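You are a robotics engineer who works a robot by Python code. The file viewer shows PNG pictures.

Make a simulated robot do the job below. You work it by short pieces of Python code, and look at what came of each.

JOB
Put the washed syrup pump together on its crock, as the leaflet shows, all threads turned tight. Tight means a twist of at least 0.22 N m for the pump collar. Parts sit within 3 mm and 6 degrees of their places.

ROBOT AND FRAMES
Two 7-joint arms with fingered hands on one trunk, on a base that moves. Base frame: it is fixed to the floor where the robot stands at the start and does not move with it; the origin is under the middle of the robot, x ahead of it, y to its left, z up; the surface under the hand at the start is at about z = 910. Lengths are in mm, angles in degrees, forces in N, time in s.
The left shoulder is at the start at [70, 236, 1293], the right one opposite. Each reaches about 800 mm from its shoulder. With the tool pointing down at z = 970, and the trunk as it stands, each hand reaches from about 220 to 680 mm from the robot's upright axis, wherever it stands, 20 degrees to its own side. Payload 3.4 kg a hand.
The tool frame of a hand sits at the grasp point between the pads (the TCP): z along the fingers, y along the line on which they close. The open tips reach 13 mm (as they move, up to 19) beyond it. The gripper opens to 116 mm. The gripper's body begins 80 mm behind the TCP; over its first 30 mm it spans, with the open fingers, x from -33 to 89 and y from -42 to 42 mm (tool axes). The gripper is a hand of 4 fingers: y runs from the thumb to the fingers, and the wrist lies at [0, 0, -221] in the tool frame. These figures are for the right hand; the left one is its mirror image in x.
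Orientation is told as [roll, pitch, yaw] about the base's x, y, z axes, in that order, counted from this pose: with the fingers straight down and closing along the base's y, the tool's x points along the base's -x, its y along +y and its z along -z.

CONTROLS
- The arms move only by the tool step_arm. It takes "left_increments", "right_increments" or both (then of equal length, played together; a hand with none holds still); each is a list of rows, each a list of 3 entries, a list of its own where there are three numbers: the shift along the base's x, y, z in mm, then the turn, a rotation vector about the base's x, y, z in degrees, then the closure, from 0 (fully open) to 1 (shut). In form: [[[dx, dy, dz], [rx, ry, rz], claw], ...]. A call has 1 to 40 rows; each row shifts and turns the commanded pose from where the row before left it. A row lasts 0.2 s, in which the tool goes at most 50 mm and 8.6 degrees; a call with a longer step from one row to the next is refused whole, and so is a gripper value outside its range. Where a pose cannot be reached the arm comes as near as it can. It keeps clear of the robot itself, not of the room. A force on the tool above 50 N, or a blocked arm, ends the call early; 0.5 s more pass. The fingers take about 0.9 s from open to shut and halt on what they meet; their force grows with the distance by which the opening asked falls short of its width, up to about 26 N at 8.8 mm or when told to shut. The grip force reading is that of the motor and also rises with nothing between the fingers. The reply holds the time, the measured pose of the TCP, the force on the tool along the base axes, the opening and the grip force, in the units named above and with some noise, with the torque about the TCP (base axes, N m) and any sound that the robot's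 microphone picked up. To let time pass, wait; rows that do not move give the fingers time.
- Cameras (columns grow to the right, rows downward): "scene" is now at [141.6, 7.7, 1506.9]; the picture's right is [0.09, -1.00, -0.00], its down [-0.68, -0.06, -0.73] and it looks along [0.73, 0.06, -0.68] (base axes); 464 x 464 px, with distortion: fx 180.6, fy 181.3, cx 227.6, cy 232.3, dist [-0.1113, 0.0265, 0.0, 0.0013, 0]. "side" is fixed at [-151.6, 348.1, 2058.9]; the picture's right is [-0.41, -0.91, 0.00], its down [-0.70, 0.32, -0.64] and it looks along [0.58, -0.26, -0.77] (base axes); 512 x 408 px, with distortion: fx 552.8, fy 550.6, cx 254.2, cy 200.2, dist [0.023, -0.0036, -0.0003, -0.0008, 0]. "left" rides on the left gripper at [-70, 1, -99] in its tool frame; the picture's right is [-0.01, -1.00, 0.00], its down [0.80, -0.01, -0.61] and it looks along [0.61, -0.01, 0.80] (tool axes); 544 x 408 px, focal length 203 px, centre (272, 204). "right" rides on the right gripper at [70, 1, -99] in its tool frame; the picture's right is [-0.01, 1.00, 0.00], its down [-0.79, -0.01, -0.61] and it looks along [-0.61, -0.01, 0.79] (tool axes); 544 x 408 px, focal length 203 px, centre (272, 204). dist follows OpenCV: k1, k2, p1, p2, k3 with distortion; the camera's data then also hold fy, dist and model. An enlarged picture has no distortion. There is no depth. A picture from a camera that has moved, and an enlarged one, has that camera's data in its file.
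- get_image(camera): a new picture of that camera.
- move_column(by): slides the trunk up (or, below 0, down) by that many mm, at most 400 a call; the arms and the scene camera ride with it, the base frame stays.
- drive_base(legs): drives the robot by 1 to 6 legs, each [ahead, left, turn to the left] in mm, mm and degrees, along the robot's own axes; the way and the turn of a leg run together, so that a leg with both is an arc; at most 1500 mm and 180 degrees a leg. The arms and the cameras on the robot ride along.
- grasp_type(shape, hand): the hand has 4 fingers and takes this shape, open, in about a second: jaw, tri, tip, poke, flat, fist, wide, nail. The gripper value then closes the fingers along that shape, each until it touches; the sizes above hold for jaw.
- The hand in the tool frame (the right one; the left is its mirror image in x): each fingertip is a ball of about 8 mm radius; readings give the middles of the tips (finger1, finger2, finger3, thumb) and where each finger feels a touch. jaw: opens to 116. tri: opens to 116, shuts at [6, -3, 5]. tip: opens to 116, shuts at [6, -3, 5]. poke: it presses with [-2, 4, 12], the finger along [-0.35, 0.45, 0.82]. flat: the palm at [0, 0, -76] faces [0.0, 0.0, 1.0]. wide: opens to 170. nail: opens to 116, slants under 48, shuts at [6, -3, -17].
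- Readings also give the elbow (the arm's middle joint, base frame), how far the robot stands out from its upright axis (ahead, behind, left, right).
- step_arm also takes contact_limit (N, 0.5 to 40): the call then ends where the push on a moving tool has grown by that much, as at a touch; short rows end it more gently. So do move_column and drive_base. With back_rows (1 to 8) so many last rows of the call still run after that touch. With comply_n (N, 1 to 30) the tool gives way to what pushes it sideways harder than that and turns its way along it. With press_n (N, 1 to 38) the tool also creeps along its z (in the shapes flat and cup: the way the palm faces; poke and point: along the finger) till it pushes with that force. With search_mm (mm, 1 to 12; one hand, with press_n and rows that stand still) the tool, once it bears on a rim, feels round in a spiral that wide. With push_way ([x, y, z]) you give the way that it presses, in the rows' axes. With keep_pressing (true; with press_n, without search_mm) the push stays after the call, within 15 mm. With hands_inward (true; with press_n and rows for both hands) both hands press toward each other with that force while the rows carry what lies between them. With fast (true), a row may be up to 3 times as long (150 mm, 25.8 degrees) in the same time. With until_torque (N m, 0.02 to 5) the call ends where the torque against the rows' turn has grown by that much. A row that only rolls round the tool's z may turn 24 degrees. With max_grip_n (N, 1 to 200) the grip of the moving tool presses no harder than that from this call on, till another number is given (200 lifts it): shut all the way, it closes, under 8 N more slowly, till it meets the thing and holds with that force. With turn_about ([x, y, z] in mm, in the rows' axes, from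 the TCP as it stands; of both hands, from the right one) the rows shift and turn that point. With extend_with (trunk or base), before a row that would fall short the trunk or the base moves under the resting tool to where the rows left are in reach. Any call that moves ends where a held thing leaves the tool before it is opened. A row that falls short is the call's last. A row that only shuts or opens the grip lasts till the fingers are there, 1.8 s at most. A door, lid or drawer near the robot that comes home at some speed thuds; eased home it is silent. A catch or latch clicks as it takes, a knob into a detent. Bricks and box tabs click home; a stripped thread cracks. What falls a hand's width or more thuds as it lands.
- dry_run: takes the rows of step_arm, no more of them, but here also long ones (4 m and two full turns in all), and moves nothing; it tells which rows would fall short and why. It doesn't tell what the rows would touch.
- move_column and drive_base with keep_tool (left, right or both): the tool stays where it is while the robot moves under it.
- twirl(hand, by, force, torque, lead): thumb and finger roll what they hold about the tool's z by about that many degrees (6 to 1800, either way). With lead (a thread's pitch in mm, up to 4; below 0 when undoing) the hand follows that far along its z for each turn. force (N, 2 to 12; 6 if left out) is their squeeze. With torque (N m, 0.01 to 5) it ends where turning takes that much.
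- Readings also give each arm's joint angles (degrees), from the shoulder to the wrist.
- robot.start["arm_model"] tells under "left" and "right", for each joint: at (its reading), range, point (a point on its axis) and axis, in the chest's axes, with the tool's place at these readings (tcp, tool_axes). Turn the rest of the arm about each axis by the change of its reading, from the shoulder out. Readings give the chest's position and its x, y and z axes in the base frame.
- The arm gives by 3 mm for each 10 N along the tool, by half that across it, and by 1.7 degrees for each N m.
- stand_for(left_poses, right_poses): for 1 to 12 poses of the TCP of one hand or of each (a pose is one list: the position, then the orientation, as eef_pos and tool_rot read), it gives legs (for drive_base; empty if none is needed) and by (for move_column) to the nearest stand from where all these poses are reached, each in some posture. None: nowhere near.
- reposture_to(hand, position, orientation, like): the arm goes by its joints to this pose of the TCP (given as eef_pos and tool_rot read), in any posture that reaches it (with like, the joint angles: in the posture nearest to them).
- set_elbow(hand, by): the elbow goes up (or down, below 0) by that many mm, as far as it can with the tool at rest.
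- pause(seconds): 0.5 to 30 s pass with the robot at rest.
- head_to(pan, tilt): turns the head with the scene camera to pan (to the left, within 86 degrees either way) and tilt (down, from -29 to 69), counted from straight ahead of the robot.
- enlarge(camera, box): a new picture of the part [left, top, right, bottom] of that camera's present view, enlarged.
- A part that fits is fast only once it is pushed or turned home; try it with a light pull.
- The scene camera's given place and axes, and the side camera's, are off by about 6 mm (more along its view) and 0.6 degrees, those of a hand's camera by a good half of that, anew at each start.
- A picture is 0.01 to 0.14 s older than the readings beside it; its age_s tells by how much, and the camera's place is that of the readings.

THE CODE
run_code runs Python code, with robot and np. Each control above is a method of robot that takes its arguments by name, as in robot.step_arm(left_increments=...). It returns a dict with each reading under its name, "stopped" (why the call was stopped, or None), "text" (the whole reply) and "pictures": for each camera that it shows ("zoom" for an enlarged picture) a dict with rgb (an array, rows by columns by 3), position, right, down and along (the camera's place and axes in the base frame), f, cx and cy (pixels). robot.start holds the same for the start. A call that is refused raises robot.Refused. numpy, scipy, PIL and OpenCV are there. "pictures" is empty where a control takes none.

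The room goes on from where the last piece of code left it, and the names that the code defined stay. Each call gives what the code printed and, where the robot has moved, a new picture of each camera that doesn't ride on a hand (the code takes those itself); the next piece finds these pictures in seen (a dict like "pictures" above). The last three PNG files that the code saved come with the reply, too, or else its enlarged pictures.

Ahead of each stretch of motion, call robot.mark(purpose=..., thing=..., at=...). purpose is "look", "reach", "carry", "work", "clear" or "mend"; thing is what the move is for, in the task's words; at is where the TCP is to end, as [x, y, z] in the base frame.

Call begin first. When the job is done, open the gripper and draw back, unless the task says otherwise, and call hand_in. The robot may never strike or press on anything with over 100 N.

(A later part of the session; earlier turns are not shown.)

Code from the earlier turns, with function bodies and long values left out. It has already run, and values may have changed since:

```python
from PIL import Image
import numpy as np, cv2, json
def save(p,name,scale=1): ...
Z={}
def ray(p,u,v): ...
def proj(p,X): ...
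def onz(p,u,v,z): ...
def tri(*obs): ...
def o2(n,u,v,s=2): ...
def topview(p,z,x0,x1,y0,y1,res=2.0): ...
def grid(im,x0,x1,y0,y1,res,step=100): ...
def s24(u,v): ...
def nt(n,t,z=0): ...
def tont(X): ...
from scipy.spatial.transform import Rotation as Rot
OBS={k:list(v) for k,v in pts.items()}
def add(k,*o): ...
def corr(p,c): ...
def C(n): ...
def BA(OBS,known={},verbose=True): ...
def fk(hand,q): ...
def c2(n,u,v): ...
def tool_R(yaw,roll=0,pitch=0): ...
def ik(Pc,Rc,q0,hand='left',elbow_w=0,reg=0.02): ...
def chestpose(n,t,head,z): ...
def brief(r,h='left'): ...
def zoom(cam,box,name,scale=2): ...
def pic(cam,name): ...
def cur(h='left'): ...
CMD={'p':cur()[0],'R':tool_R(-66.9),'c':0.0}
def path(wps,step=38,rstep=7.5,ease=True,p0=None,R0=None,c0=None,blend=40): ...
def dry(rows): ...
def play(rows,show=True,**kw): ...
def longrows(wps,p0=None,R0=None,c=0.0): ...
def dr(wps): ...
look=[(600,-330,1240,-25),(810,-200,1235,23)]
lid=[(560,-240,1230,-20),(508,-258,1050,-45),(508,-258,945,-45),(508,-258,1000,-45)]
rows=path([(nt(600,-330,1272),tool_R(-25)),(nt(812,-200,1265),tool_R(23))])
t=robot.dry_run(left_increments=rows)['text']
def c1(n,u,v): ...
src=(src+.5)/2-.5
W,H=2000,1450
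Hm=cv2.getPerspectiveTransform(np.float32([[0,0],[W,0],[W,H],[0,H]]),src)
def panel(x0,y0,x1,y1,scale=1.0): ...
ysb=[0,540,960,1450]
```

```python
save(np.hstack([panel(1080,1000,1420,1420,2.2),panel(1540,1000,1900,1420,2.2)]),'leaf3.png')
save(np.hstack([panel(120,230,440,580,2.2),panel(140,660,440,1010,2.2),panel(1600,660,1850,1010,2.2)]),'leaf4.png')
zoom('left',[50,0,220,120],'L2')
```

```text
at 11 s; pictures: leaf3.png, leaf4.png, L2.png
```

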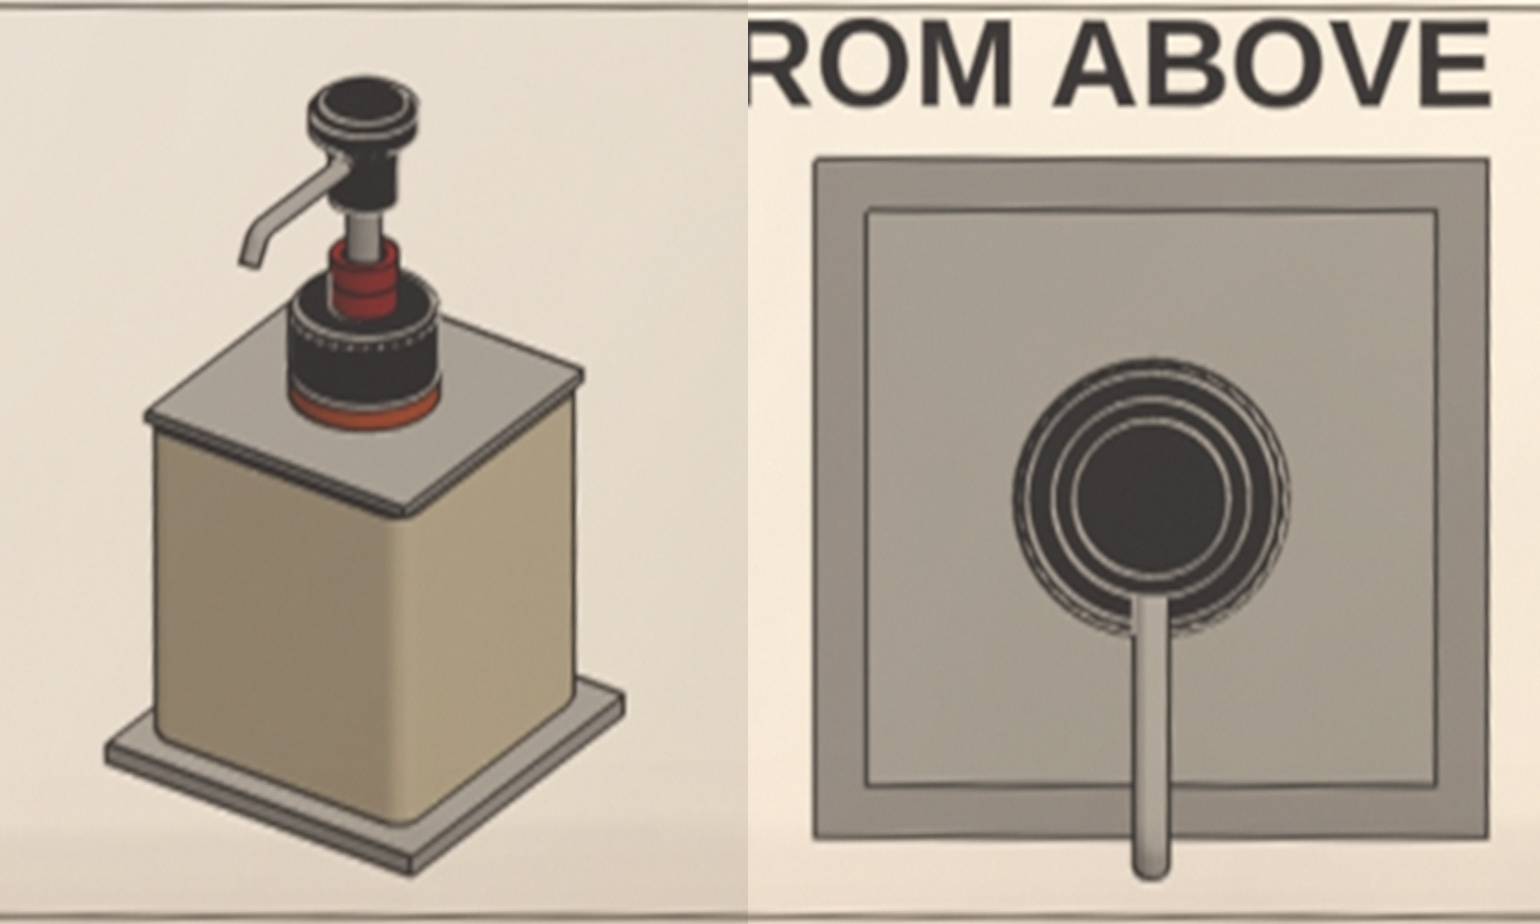

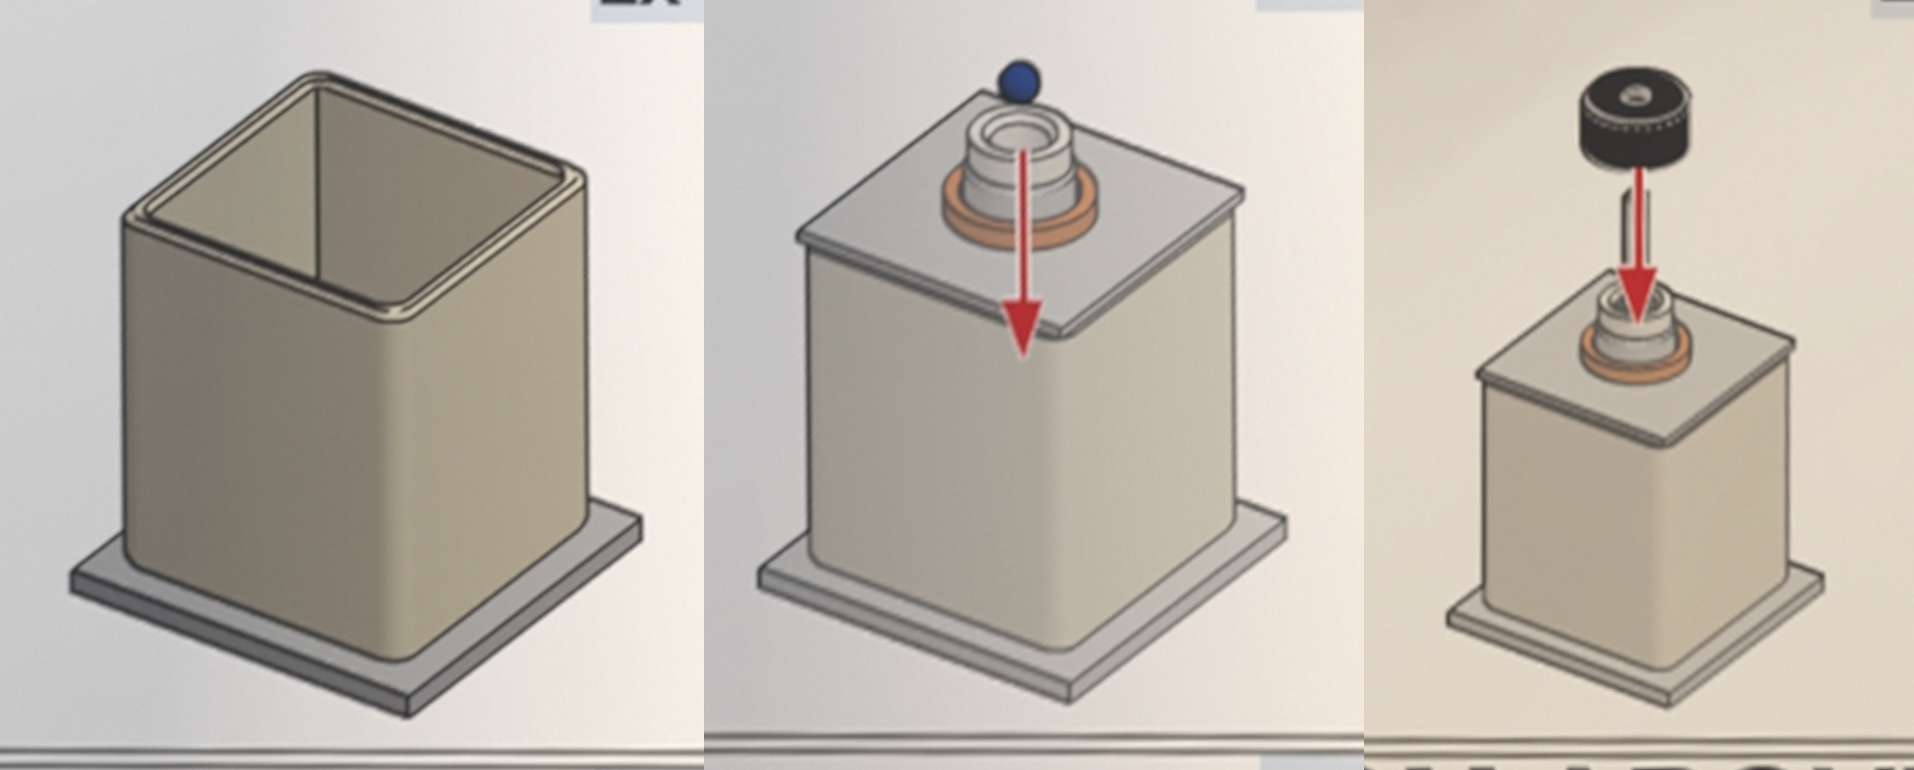

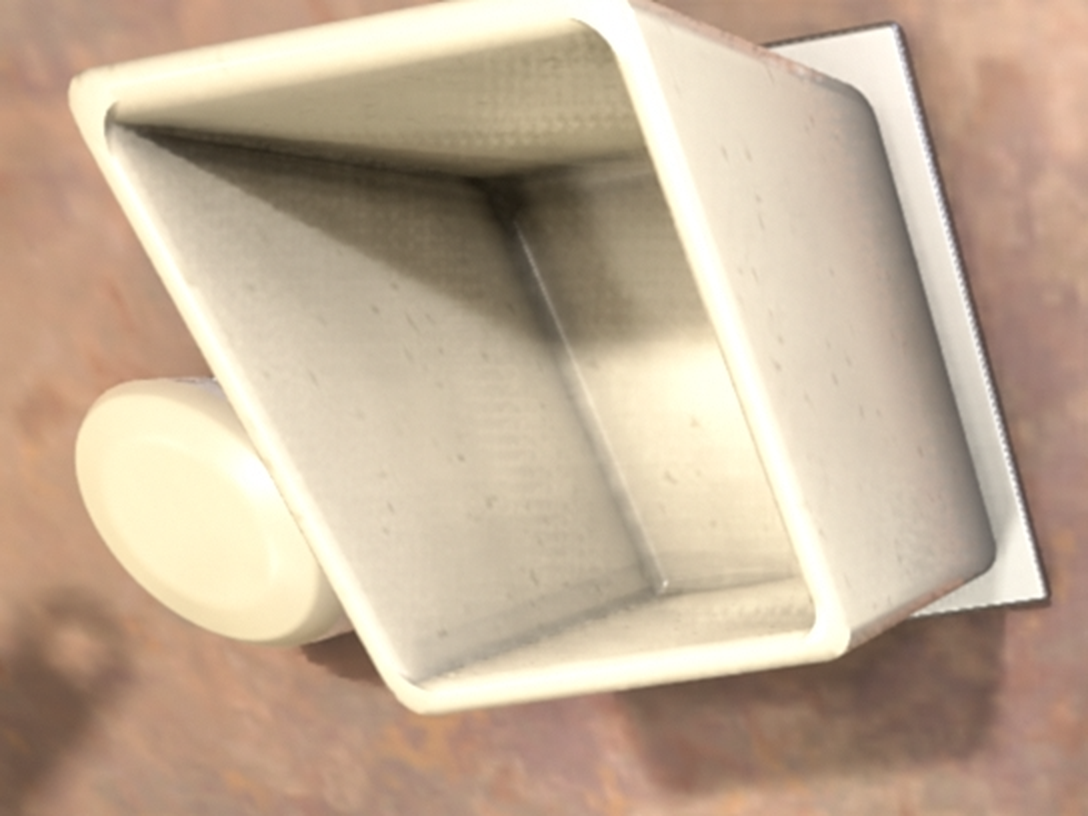

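```python
OBS.pop('crockNL',None);OBS.pop('crockFR',None)
add('cFL',('L2',90,101),('s1',184,432),('b3',291,270)); add('cFR',('s1',361,277),('b3',523,215),('L2',600,6))
add('cNR',('L2',831,641),('s1',543,381),('b3',591,331)); add('cNL',('L2',415,697),('s1',366,539),('b3',339,396))
add('plateNR',('L2',1045,596),('s1',643,572),('b3',680,582))
add('standTL',('s1',808,251),('b3',733,186),('L1',414,457))
add('ball',('s2',355,212)); add('stem top',('s2',588,166)); add('barrel top',('s2',754,210)); add('red1 top',('s2',559,436)); add('red2 top',('s2',245,711)); add('gasket',('s2',333,617)); add('collar',('s2',486,524)); add('neck',('s2',226,358))
add('lidA',('s2',203,260));add('lidB',('s2',378,362));add('lidC',('s2',251,521));add('lidD',('s2',71,402))
PT=BA(OBS)
def overlay(n,curves,name=None,scale=2,color=(0,255,0),crop=None):
    p=C(n); im=np.array(Image.fromarray(np.asarray(p['rgb']).astype(np.uint8)).resize((p['rgb'].shape[1]*scale,p['rgb'].shape[0]*scale),Image.LANCZOS))
    cols=[(0,255,0),(255,0,255),(0,255,255),(255,255,0),(255,0,0)]
    for i,c in enumerate(curves):
        uv=(proj(p,np.array(c))+.5)*scale-.5
        cv2.polylines(im,[np.round(uv*16).astype(np.int32)],False,cols[i%5],1,cv2.LINE_AA,4)
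    if name: Image.fromarray(im).save(name)
    return im
def circ(c,r,z=None):
    a=np.linspace(0,2*np.pi,73); c=np.array(c,float)
    if z is not None: c=np.array([c[0],c[1],z])
    return c+np.stack([r*np.cos(a),r*np.sin(a),0*a],1)
def sq(c,s,yaw,z):
    a=np.radians(yaw+45+90*np.arange(5)); return np.stack([c[0]+s/2**.5*np.cos(a),c[1]+s/2**.5*np.sin(a),0*a+z],1)
def fitsq(P):
    P=np.array(P); c=P.mean(0); w=(P[:,0]-c[0])+1j*(P[:,1]-c[1]); yaw=(np.degrees(np.angle((w**4).sum()))/4-45)%90
    return c,np.abs(w).mean()*2**.5,yaw
ck=fitsq([PT[k] for k in('cFL','cFR','cNR','cNL')]); ld=fitsq([PT['lid'+k] for k in 'ABCD']); print(ck,tont(ck[0])); print(ld,tont(ld[0]))
overlay('L2',[sq(ck[0],94,ck[2],ck[0][2]),sq(ck[0],106,ck[2],ck[0][2]-1.5)],'o1.png')
nk=PT['neck']
overlay('l1',[sq(ld[0],ld[1],ld[2],ld[0][2]),circ(nk,19),circ(nk,15),circ(nk,19,ld[0][2])],'o2.png')
overlay('a2',[sq(ld[0],ld[1],ld[2],ld[0][2]),circ(nk,19),circ(nk,15),circ(nk,19,ld[0][2]),circ(PT['gasket'],27),circ(PT['gasket'],20.5),circ(PT['collar'],26),circ(PT['collar'],6.5),circ(PT['red2 top'],12.5),circ(PT['red2 top'],7),circ(PT['collar'],26,920)],'o3.png')
```

```text
cost 26.57677885046441 198
{'side': array([ 2.68,  0.35,  3.15, -0.12,  0.06,  0.03]), 'scene': array([-5.09,  3.23, -8.38, -0.03, -0.11,  0.37]), 'left': array([-0.56,  0.73, -1.28,  0.04,  0.16, -0.14]), 'right': array([ 1.16,  1.51,  4.42, -0.01, -0.08,  0.17])}
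ball [ 660.3 -121.5  937.3] [ 558. -373.] [0.2, 0.4, 0.2, 0.1]
spring top [ 689.4 -189.9  971.1] [ 558. -447.] [0.2, 0.4, 0.4]
stem top [ 612.  -223.6 1010.3] [ 474. -447.] [0.2, 0.4, 0.2, 0.1]
barrel top [ 528.6 -258.4 1070.4] [ 383. -446.] [1.6, 0.6, 0.6, 0.9]
head top [ 566.6 -156.   959.4] [ 459. -367.] [0.6, 1.7, 0.9]
red1 top [ 513.6 -188.6  930.7] [ 397. -376.] [0.6, 0.5, 0.8, 0.8, 0.7]
red2 top [407.4 -14.8 930.5] [ 368. -175.] [0.4, 0.3, 0.1, 0.2]
gasket [443.1 -61.  929.3] [ 383. -231.] [0.4, 0.5, 1.3, 2.5, 0.8]
collar [ 464.9 -135.   948.2] [ 374. -308.] [0.6, 0.4, 0.5, 0.3, 0.4]
neck [569.  -34.2 952.5] [ 509. -256.] [0.6, 0.3, 0.2, 0.2]
lidA [646.2 -35.3 931.9] [ 580. -288.] [0.4, 0.6, 0.3]
lidB [ 567.6 -111.6  932.9] [ 477. -327.] [0.2, 0.6, 0.1, 0.2, 0.5]
lidC [491.5 -33.3 932.5] [ 438. -225.] [0.5, 0.5, 0.3, 0.1, 0.8]
lidD [569.   43.2 932.4] [ 540. -185.] [0.3, 0.5, 0.3, 0.5]
boardNL [ 3.677e+02 -3.000e-01  9.132e+02] [ 338. -146.] [1.4, 1.2]
boardFR [ 742.3 -204.2  920.6] [ 601. -481.] [0.5, 0.6]
standNL [646.9 152.2 910.5] [ 654. -116.] [0.4, 0.4]
boardNR [ 499.1 -309.5  917.6] [ 336. -482.] [0.5, 0.5]
peg [610.1   9.8 927.3] [ 564. -232.] [0.3, 0.1, 0.4]
cFL [ 818.2  401.  1042.5] [910.  45.] [0.2, 1.4, 0.9]
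cFR [ 869.2  315.9 1043.2] [923. -54.] [0.9, 0.9, 0.1]
cNR [ 782.   262.8 1044.7] [822. -68.] [0.1, 0.5, 0.4]
cNL [ 731.6  348.2 1044.7] [810.  30.] [0.4, 0.4, 1.0]
plateNR [777.9 243.9 913.7] [811. -84.] [0.3, 0.7, 0.8]
standTL [ 684.2  168.5 1173.8] [ 695. -116.] [0.4, 0.4, 0.2]
(array([ 800.26461483,  331.99296299, 1043.78712172]), np.float64(100.49066893854507), np.float64(31.030058580254988)) [ 866.318463    -11.62333376 1043.78712172]
(array([568.56396254, -34.22420145, 932.43798117]), np.float64(109.4136897927585), np.float64(44.370743302778365)) [ 508.65828499 -256.32601228  932.43798117]
at 11 s; pictures: o1.png, o2.png, o3.png
```

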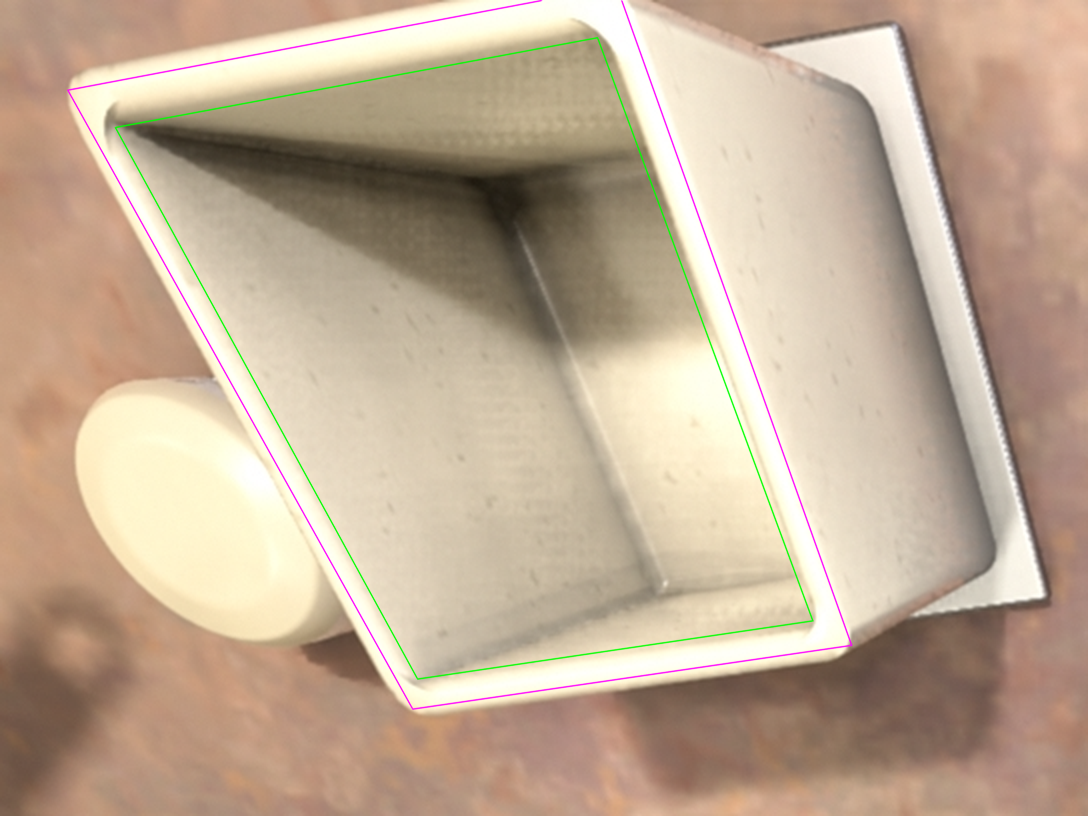

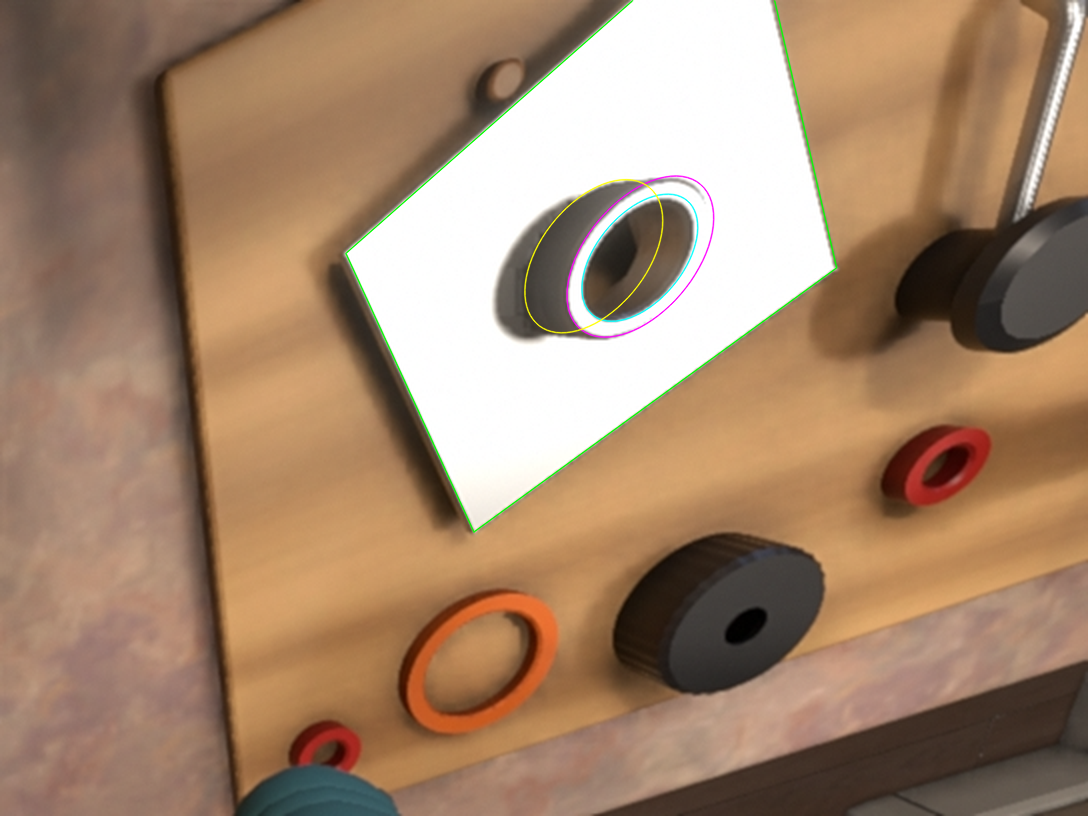

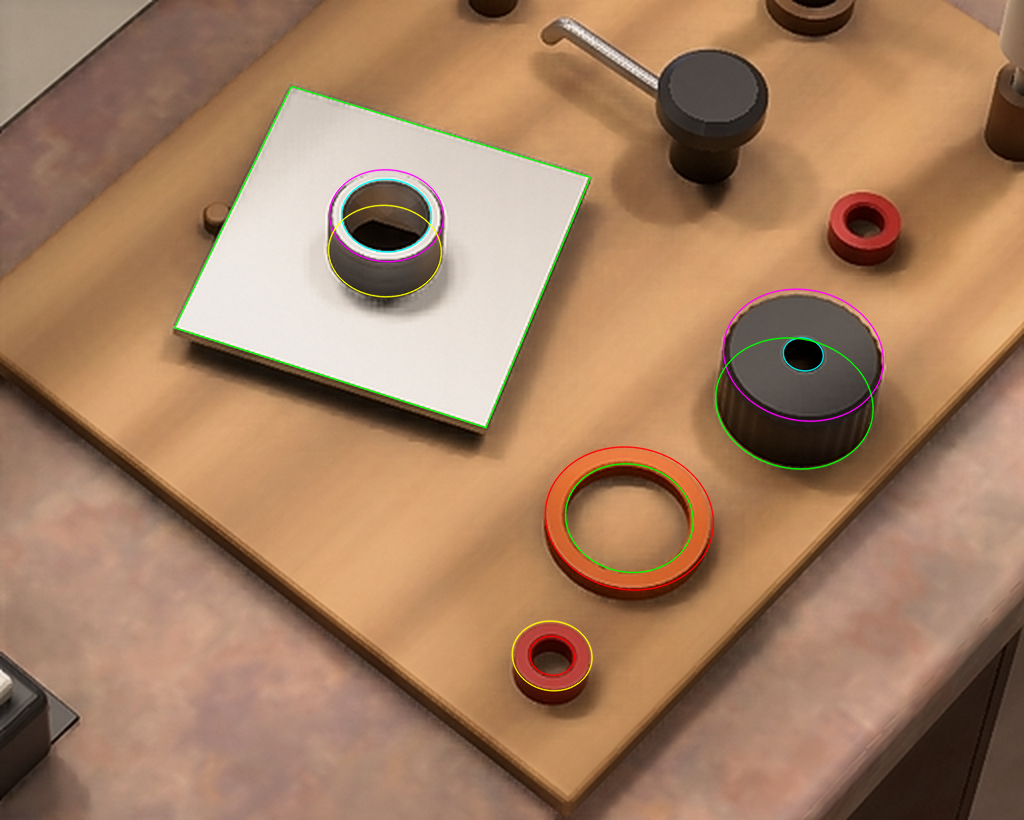

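```python
nk=PT['neck'].copy()
rows=path([(nt(585,-245,1245),tool_R(-20),0.2),([nk[0],nk[1],1120],tool_R(-50),0.4),([nk[0],nk[1],1005],tool_R(-60),0.5)]); print(len(rows))
t=robot.dry_run(left_increments=rows)['text']; print(t)
if t.startswith('every'):
    robot.mark(purpose='reach',thing='lid',at=[float(nk[0]),float(nk[1]),952.])
    r=play(rows); print(r['left_fingertips'],r['left_elbow']); pic('left','L3')
    overlay('L3',[sq(ld[0],ld[1],ld[2],ld[0][2]),circ(nk,19),circ(nk,15),circ(PT['gasket'],26.5),circ(PT['red2 top'],12),circ(PT['collar'],6.5)],'L3.png')
```

```text
15
every row is in reach
left fingertips at the last pose, as now bent (base frame): [[634.0, -16.0, 1000.0], [615.0, 16.0, 1000.0], [501.0, -50.0, 1000.0], [520.0, -83.0, 1000.0]]
t 15.4 stopped None pos [567.2, -32.2, 1005.4] nt [ 508.2 -253.9 1005.4] rot [-0.3, 0.2, -59.9] F [0.4, 0.7, -1.4] M [-0.01, -0.03, 0.01] gap 57.7 grip 0.0 q [80.6, 97.7, -107.6, 119.3, 77.5, -66.0, 120.9]
["left joints allow a turn about the tool's z of: [290.0, -50.0]"]
[[-18.8, 36.3, 5.3], [18.9, 37.0, 5.1], [19.5, -36.7, 5.4], [-18.7, -37.2, 5.3]] [543.0, 245.9, 1356.2]
at 15 s; pictures: scene, side, L3.png
```

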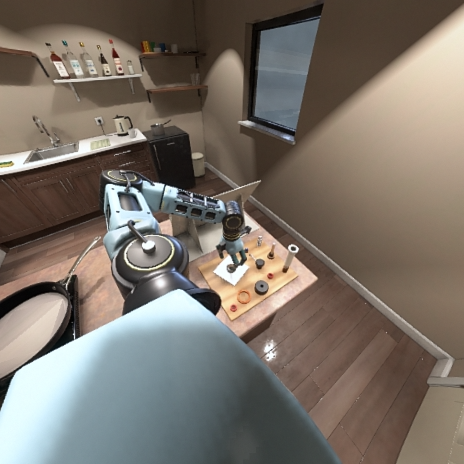

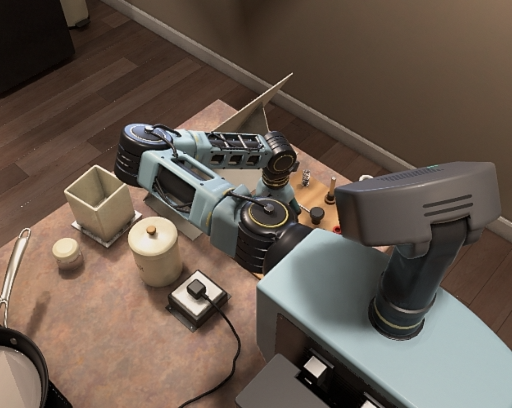

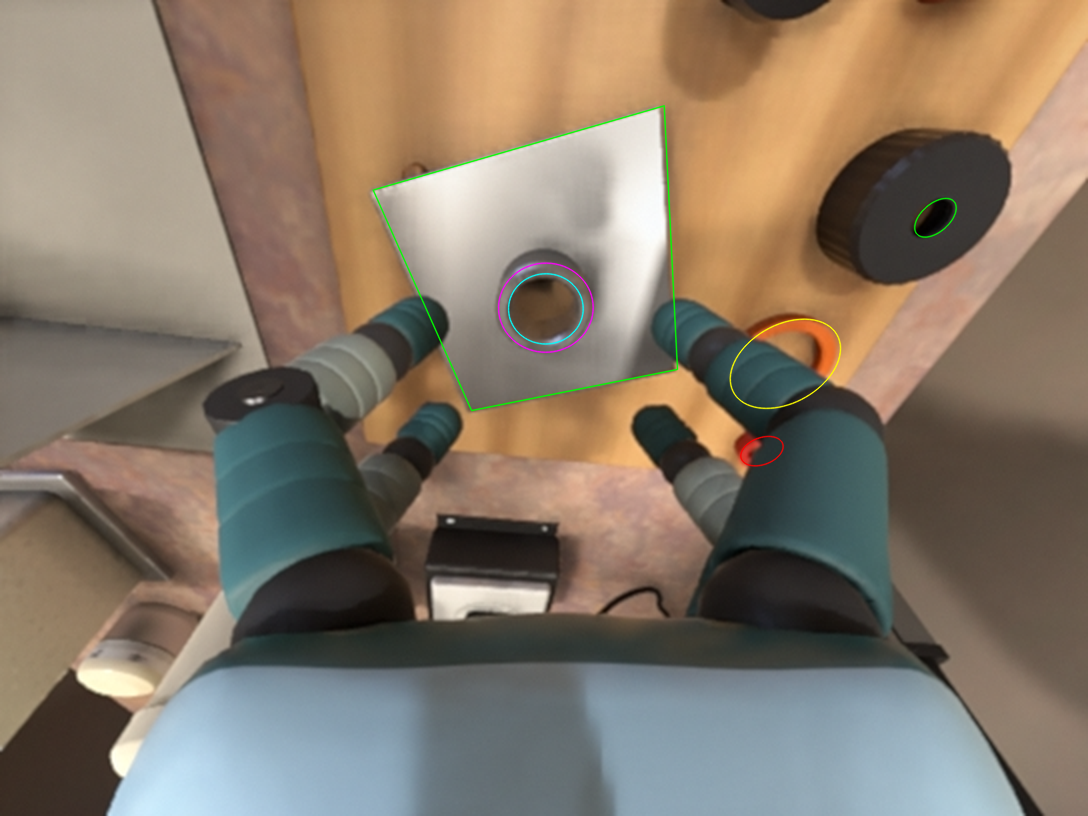

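```python
def meas(n=5,h='left'):
    rs=[robot.get_image(camera='left') for _ in range(n)]
    if h+'_eef_pos' in rs[0]:
        P=np.array([r[h+'_eef_pos'] for r in rs]); A=np.array([r[h+'_tool_rot'] for r in rs]); return P,A
    return rs[0].keys()
print(meas())
CMD['p']=cur()[0]
rows=path([([nk[0],nk[1],949.5],None,0.55)],step=25)
r=play(rows)
r=play([[[0,0,0],[0,0,0],1.0]]); print(r['text'])
pic('left','L4')
```

```text
dict_keys(['stopped', 'text', 'taken', 'pictures'])
t 16.8 stopped None pos [568.8, -35.1, 947.9] nt [ 508.5 -257.2  947.9] rot [0.1, 0.1, -60.1] F [-0.6, -0.4, -0.1] M [0.01, 0.0, 0.02] gap 52.6 grip 0.2 q [74.9, 90.4, -111.9, 112.4, 74.0, -56.2, 123.7]
["left joints allow a turn about the tool's z of: [290.0, -40.0]"]
t 18.9 stopped None pos [569.1, -35.2, 947.9] nt [ 508.8 -257.4  947.9] rot [0.1, 0.2, -60.1] F [1.4, -0.2, 1.5] M [0.14, 0.03, -0.08] gap 14.4 grip 26.0 q [74.9, 90.3, -111.9, 112.3, 74.2, -56.2, 123.7]
["left joints allow a turn about the tool's z of: [290.0, -40.0]"]
time: 18.9
left_eef_pos: [569.1, -35.2, 947.9]
left_tool_rot: [0.1, 0.2, -60.1]
left_contact_force: [1.4, -0.2, 1.5]
left_mean force: [0.15, 0.31, 0.13]
left_moment: [0.14, 0.03, -0.08]
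left_finger_gap: 14.4
left_grasp_force: 26.0
left_shape: jaw
left_fingertips: [[-18.9, 11.2, 2.9], [19.2, 17.4, 4.8], [18.7, -16.4, 5.2], [-20.8, -5.1, 0.2]]
left_touch: [[-15.5, 8.5, 4.2], [14.9, 15.0, 4.3], [16.3, -12.4, 5.1], [-15.6, -2.8, 0.0]]
left_joint angles: [74.9, 90.3, -111.9, 112.3, 74.2, -56.2, 123.7]
left_elbow: [558.8, 216.9, 1346.8]
right_eef_pos: [20.3, -441.9, 1283.8]
right_tool_rot: [0.0, 0.1, -66.9]
right_contact_force: [0.1, 1.0, 0.0]
right_mean force: [-0.11, -0.19, 0.03]
right_moment: [0.0, -0.02, -0.01]
right_finger_gap: 115.8
right_grasp_force: 0.1
right_shape: jaw
right_fingertips: [[19.4, 65.7, 4.8], [-19.2, 65.4, 5.2], [-18.8, -66.0, 4.9], [19.4, -65.8, 4.8]]
right_joint angles: [-30.6, 146.8, 32.2, 94.0, -43.5, 76.7, 119.9]
right_elbow: [-205.9, -244.0, 1554.7]
left joints allow a turn about the tool's z of: [290.0, -40.0]
trunk travel left (down, up): [-870.0, 70.0]
robot x, y, heading: [51.0, 92.2, -66.7]
stands out: [533.0, 263.0, 571.0, 448.0]
chest position: [54.1, 97.2, 1363.0]
chest axes: [[0.3932, -0.9194, -0.0021], [0.9194, 0.3932, -0.001], [0.0017, -0.0015, 1.0]]
head pan, tilt: [57.9, 44.9]
at 19 s; pictures: scene, side, L4.png
```

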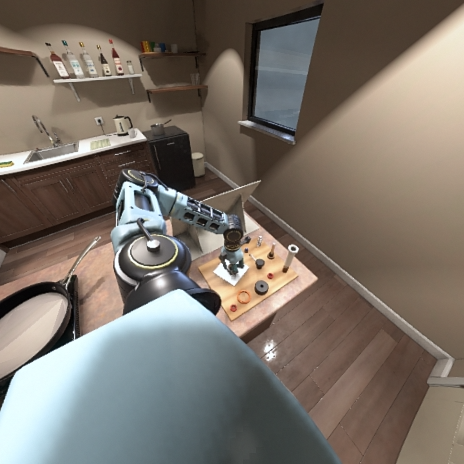

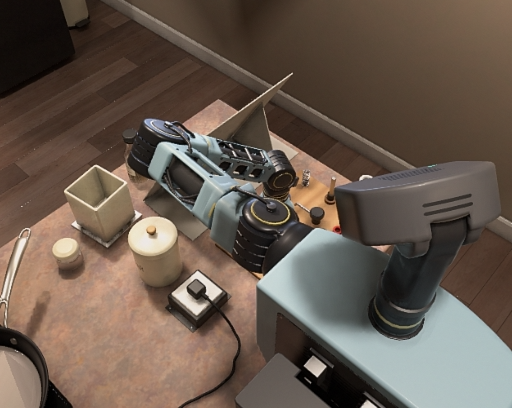

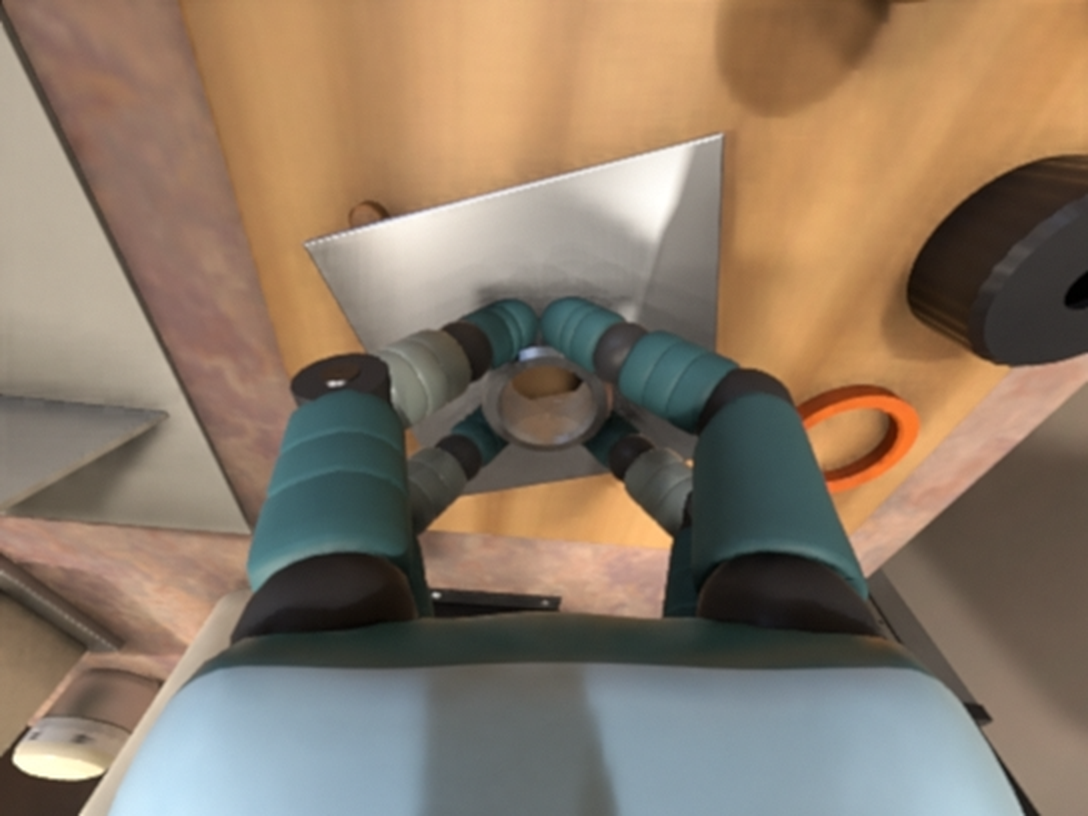

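```python
print('knob',tont(tri(c2('s1',698,662),c2('b3',472,583),c2('L0',526,5))[0]))
ckc=ck[0].copy()
CMD['p']=cur()[0]
robot.mark(purpose='carry',thing='lid',at=[float(ckc[0]),float(ckc[1]),1062.])
rows=path([([nk[0],nk[1],1000]),],step=20) if False else path([([nk[0],nk[1],1010],None),(nt(545,-120,1125),tool_R(-64)),(nt(660,5,1150),tool_R(-68)),(nt(800,0,1145),tool_R(-72)),([ckc[0],ckc[1],1100],tool_R(-73.4))],step=30,blend=35)
rows[0][0]=[v for v in rows[0][0]]
print(len(rows)); t=robot.dry_run(left_increments=rows)['text']; print(t)
if t.startswith('every'):
    r=play(rows); print(r['left_fingertips'],r['left_touch'],r['left_elbow']); pic('left','L5')
    overlay('L5',[sq(ckc,94,ck[2],ckc[2]),sq(ckc,106,ck[2],ckc[2]-1.5)],'L5.png')
    zoom('side',[45,120,195,255],'s3')
```

```text
knob [ 653.47381558   -7.38053841 1069.6       ]
23
left hand would fall short: row 11, 12, 13, 14, 15 (row 11: joint 2 at its end (1 is at the shoulder); short by 10.0 mm and 0.0 degrees; another posture of the arm reaches the last pose; with extend_with the robot looks for a place from which the rows are in reach)
left fingertips at the last pose, as now bent (base frame): [[816.0, 317.0, 1098.0], [812.0, 356.0, 1097.0], [779.0, 346.0, 1096.0], [801.0, 311.0, 1101.0]]
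at 19 s; pictures: scene, side
```

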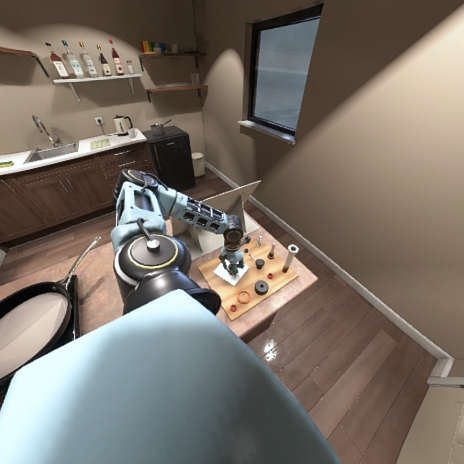

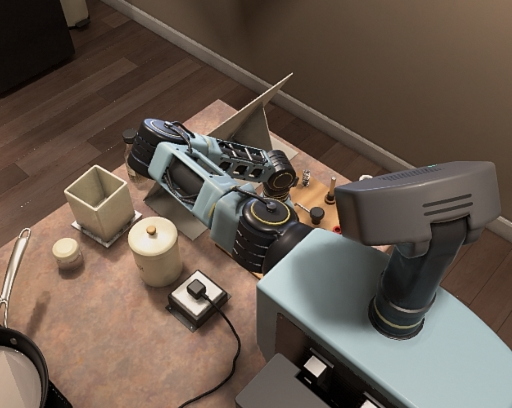

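```python
def cylpts(c,r,z0,z1):
    return np.concatenate([circ(c,rr,z)[::4] for z in np.arange(z0,z1+1,(z1-z0)/6) for rr in (r,)]+[circ(c,r/2,z1)[::6],[[c[0],c[1],z1]]])
OBST={}
OBST['leaflet']=np.array([nt(852+(695-852)*u,t,912+(1174-912)*u) for u in np.linspace(0,1,25) for t in np.arange(-116,-535,-12)])
OBST['gusset']=np.array([nt(662+(742-662)*u,t,912+(1095-912)*u) for u in np.linspace(0,1,15) for t in (-180,-465)])
OBST['canister']=np.concatenate([cylpts(nt(653,-7),58,910,1052),cylpts(nt(653,-7),11,1050,1072)])
OBST['bottle']=cylpts(nt(922,-172),28,910,1072)
OBST['barrel']=cylpts(PT['barrel top'],19,920,1071)
OBST['piston']=cylpts(PT['stem top'],7,920,1011)
OBST['spring']=cylpts(PT['spring top'],9,920,972)
OBST['head']=cylpts(PT['head top'],20,920,960)
def clear(rows,held=None,skip=(),fing=(33,70)):
    p=CMD['p'].copy();R=CMD['R'].copy(); best={}
    boxes=[((-fing[0],-fing[1],-80),(fing[0],fing[1],-25)),((-30,-fing[1]+15,-25),(30,fing[1]-15,13)),((-89,-42,-135),(33,42,-80)),((-55,-55,-280),(55,55,-135))]
    for i,row in enumerate(rows):
        for u in (0.5,1):
            pp=p+u*np.array(row[0]); RR=Rot.from_rotvec(np.radians(row[1])*u).as_matrix()@R
            for k,O in OBST.items():
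                if k in skip: continue
                Q=(O-pp)@RR; d=min(np.linalg.norm(np.maximum(0,np.maximum(np.array(a)-Q,Q-np.array(b))),axis=1).min() for a,b in boxes)
                if held:
                    d=min(d,np.hypot(np.maximum(0,np.hypot(Q[:,0],Q[:,1])-held[0]),np.maximum(0,np.maximum(held[1]-Q[:,2],Q[:,2]-held[2]))).min())
                if d<best.get(k,(1e9,))[0]: best[k]=(round(float(d)),i)
        p,R=pp,RR
    print('clearance',{k:v for k,v in best.items() if v[0]<70}); return min(v[0] for v in best.values())
def ok(rows):
    t=robot.dry_run(left_increments=rows)['text'].split('\n')[0]; print(len(rows),t); return t.startswith('every')
rows=path([([nk[0],nk[1],1030],None),(nt(560,-185,1195),tool_R(-64)),(nt(680,-75,1232),tool_R(-68)),(nt(820,-15,1195),tool_R(-72)),([ckc[0],ckc[1],1100],tool_R(-73.4))],step=32,blend=35)
d=clear(rows,held=(78,10,30),skip=('head',))
if ok(rows) and d>12:
    r=play(rows); print(r['left_fingertips'],r['left_touch'],r['left_elbow']); pic('left','L5')
    overlay('L5',[sq(ckc,94,ck[2],ckc[2]),sq(ckc,106,ck[2],ckc[2]-1.5)],'L5.png')
    zoom('side',[45,120,195,255],'s3')
```

```text
clearance {'leaflet': (9, 11), 'bottle': (64, 23)}
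24 every row is in reach
at 19 s; pictures: scene, side
```

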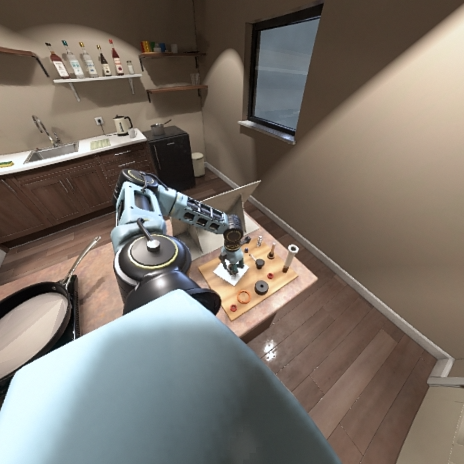

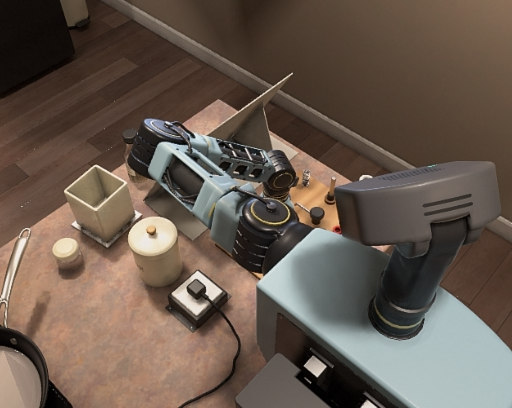

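```python
rows=path([([nk[0],nk[1],1030],None),(nt(555,-180,1210),tool_R(-64)),(nt(660,-75,1240),tool_R(-68)),(nt(820,-15,1200),tool_R(-72)),([ckc[0],ckc[1],1100],tool_R(-73.4))],step=32,blend=35)
d=clear(rows,held=(78,10,30),skip=('head',))
if ok(rows) and d>18:
    r=play(rows); print(r['left_fingertips'],r['left_touch'],r['left_elbow']); pic('left','L5')
    overlay('L5',[sq(ckc,94,ck[2],ckc[2]),sq(ckc,106,ck[2],ckc[2]-1.5)],'L5.png')
    zoom('side',[45,120,195,255],'s3')
```

```text
clearance {'leaflet': (17, 17), 'bottle': (64, 24)}
25 every row is in reach
at 19 s; pictures: scene, side
```

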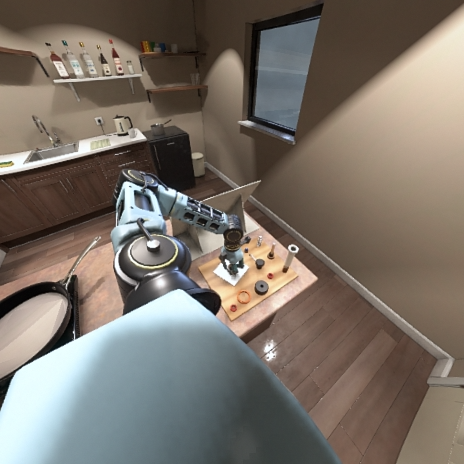

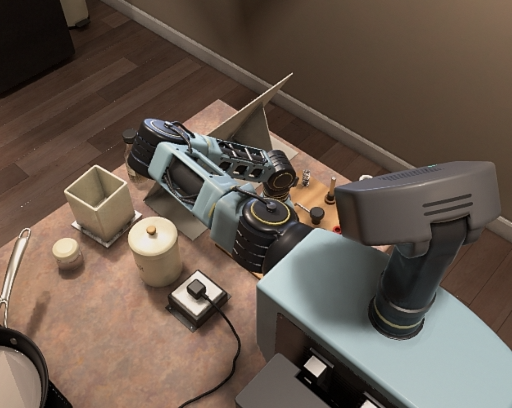

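```python
rows=path([([nk[0],nk[1],1030],None),(nt(555,-180,1210),tool_R(-64)),(nt(660,-72,1242),tool_R(-68)),(nt(815,-10,1220),tool_R(-72)),([ckc[0],ckc[1],1100],tool_R(-73.4))],step=32,blend=35)
d=clear(rows,held=(78,10,30),skip=('head',))
if ok(rows) and d>16:
    r=play(rows); print(r['left_fingertips'],r['left_touch'],r['left_elbow']); pic('left','L5')
    overlay('L5',[sq(ckc,94,ck[2],ckc[2]),sq(ckc,106,ck[2],ckc[2]-1.5)],'L5.png')
    zoom('side',[45,120,195,255],'s3')
```

```text
clearance {'leaflet': (24, 11), 'bottle': (64, 24)}
25 every row is in reach
t 25.0 stopped None pos [801.8, 333.8, 1099.8] nt [ 868.4  -10.6 1099.8] rot [0.0, 0.0, -73.2] F [-0.2, 0.3, -2.4] M [0.0, -0.03, 0.02] gap 11.5 grip 26.8 q [92.5, 116.0, -99.4, 51.1, 93.6, -83.6, 18.6]
["left joints allow a turn about the tool's z of: [190.0, -150.0]"]
[[-19.5, 6.6, 2.2], [18.8, 12.1, 2.9], [18.5, -20.2, 5.9], [-20.4, 1.4, -2.4]] [[-16.2, 4.2, 1.8], [14.6, 8.8, 2.6], [16.3, -16.6, 5.8], [-18.3, -0.8, 3.2]] [498.7, 314.3, 1354.1]
at 25 s; pictures: scene, side, L5.png, s3.png
```

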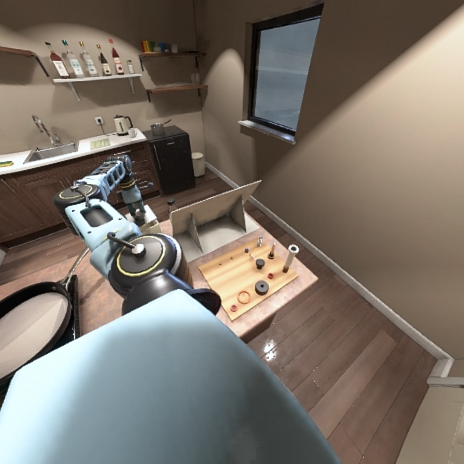

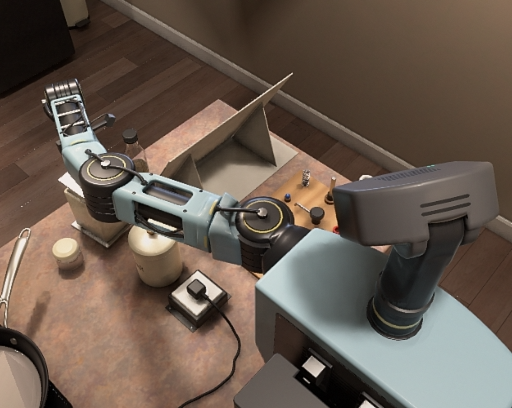

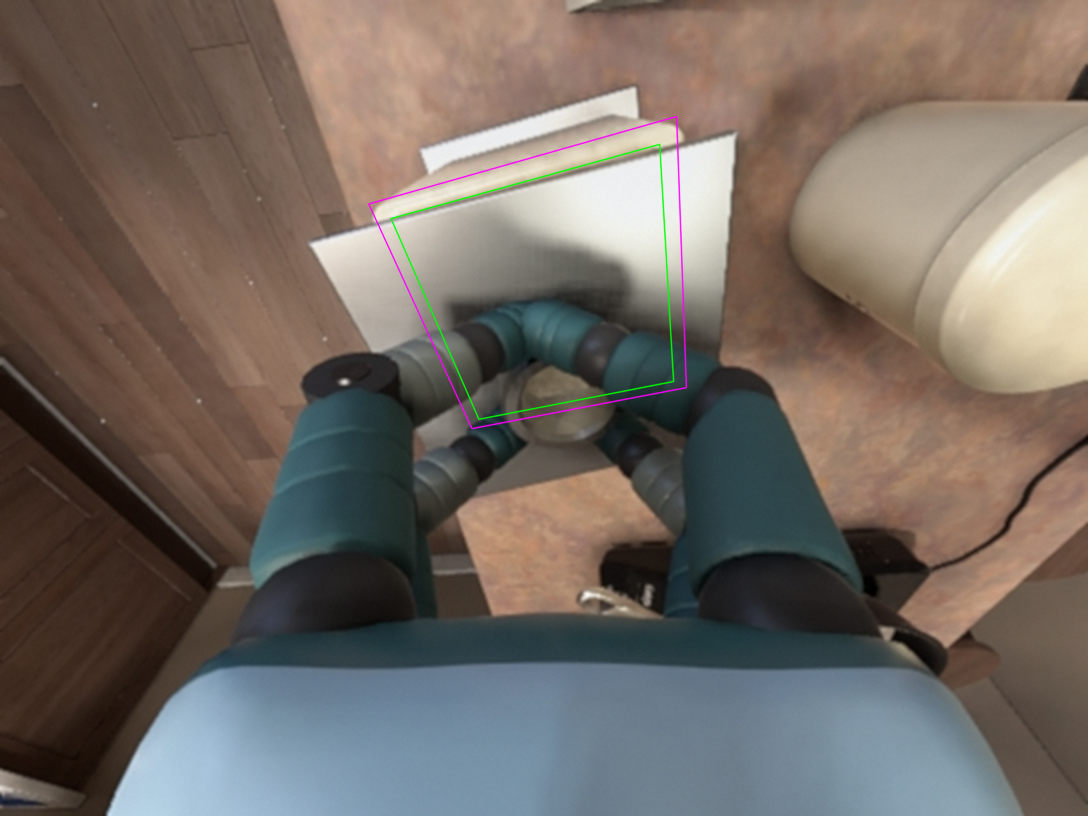

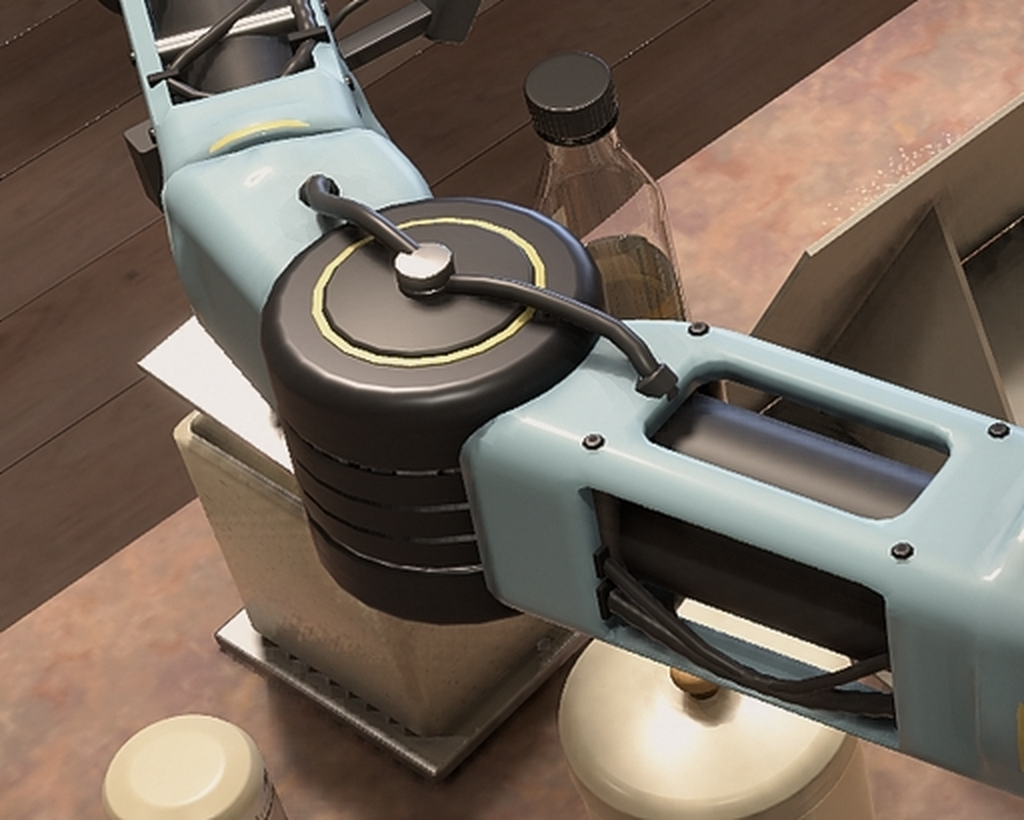

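```python
from scipy.ndimage import map_coordinates, gaussian_filter
_G={}
def gimg(n):
    if n not in _G or _G[n][0] is not Z[n]['rgb']: _G[n]=(Z[n]['rgb'],gaussian_filter(np.asarray(Z[n]['rgb']).astype(float),(0.8,0.8,0)))
    return _G[n][1]
def snap(n,cv,w):
    p=C(n); uv=proj(p,cv); tg=np.gradient(uv,axis=0); tg/=np.linalg.norm(tg,axis=1,keepdims=True)+1e-9; nr=np.stack([-tg[:,1],tg[:,0]],1)
    s=np.arange(-w,w+.01,.25); Q=uv[:,None]+nr[:,None]*s[None,:,None]; im=gimg(n)
    pr=np.stack([map_coordinates(im[...,c],[Q[...,1],Q[...,0]],order=1,mode='nearest') for c in range(3)],-1)
    g=np.linalg.norm(gaussian_filter(np.gradient(pr,axis=1),(0,2,0)),axis=-1)*4; k=g.argmax(1); st=g.max(1)
    okk=(k>0)&(k<len(s)-1)&(st>4)&(uv[:,0]>2)&(uv[:,1]>2)&(uv[:,0]<im.shape[1]-3)&(uv[:,1]<im.shape[0]-3)
    return uv+nr*s[k][:,None],nr,okk*np.minimum(st/15,1)
def efit(model,x0,sig,ws=(6,4,2.5,2),extra=None,verbose=True):
    """model(x)-> list of (picture name, curve Nx3)"""
    x=np.array(x0,float); x0=np.array(x0,float)
    for w in ws:
        cv=model(x); cams={n:C(n) for n,_ in cv}; sn=[snap(n,c,w) for n,c in cv]
        def f(x):
            o=[wt*((proj(cams[n],c)-pt)*nr).sum(1) for (n,c),(pt,nr,wt) in zip(model(x),sn)]
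            o.append((x-x0)/np.array(sig))
            if extra: o.append(extra(x))
            return np.concatenate(o)
        r=least_squares(f,x,loss='cauchy',f_scale=max(.5,w/4)); x=r.x
    if verbose:
        print('fit',x.round(2),'med res',[round(float(np.median(np.abs(((proj(cams[n],c)-pt)*nr).sum(1))[wt>0]))),2) if (wt>0).any() else None for (n,c),(pt,nr,wt) in zip(model(x),sn)])
    return x
def seg(a,b,u0=0,u1=1,k=25): u=np.linspace(u0,u1,k)[:,None]; return np.array(a)*(1-u)+np.array(b)*u
def arc(c,r,a0,a1,z=None,k=40):
    a=np.radians(np.linspace(a0,a1,k)); c=np.array([c[0],c[1],c[2] if z is None else z],float); return c+np.stack([r*np.cos(a),r*np.sin(a),0*a],1)
def show(model,x,n,name): overlay(n,[c for m,c in model(x) if m==n],name)
zoom('left',[140,30,390,260],'L6'); zoom('left',[225,160,335,255],'L7'); zoom('scene',[115,190,175,240],'s4')
```

```text
Traceback (most recent call last):
  File "code24", line 26
    print('fit',x.round(2),'med res',[round(float(np.median(np.abs(((proj(cams[n],c)-pt)*nr).sum(1))[wt>0]))),2) if (wt>0).any() else None for (n,c),(pt,nr,wt) in zip(model(x),sn)])
                                                                                                               ^
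SyntaxError: closing parenthesis ')' does not match opening parenthesis '['
at 25 s; pictures: none, as the robot has not moved
```

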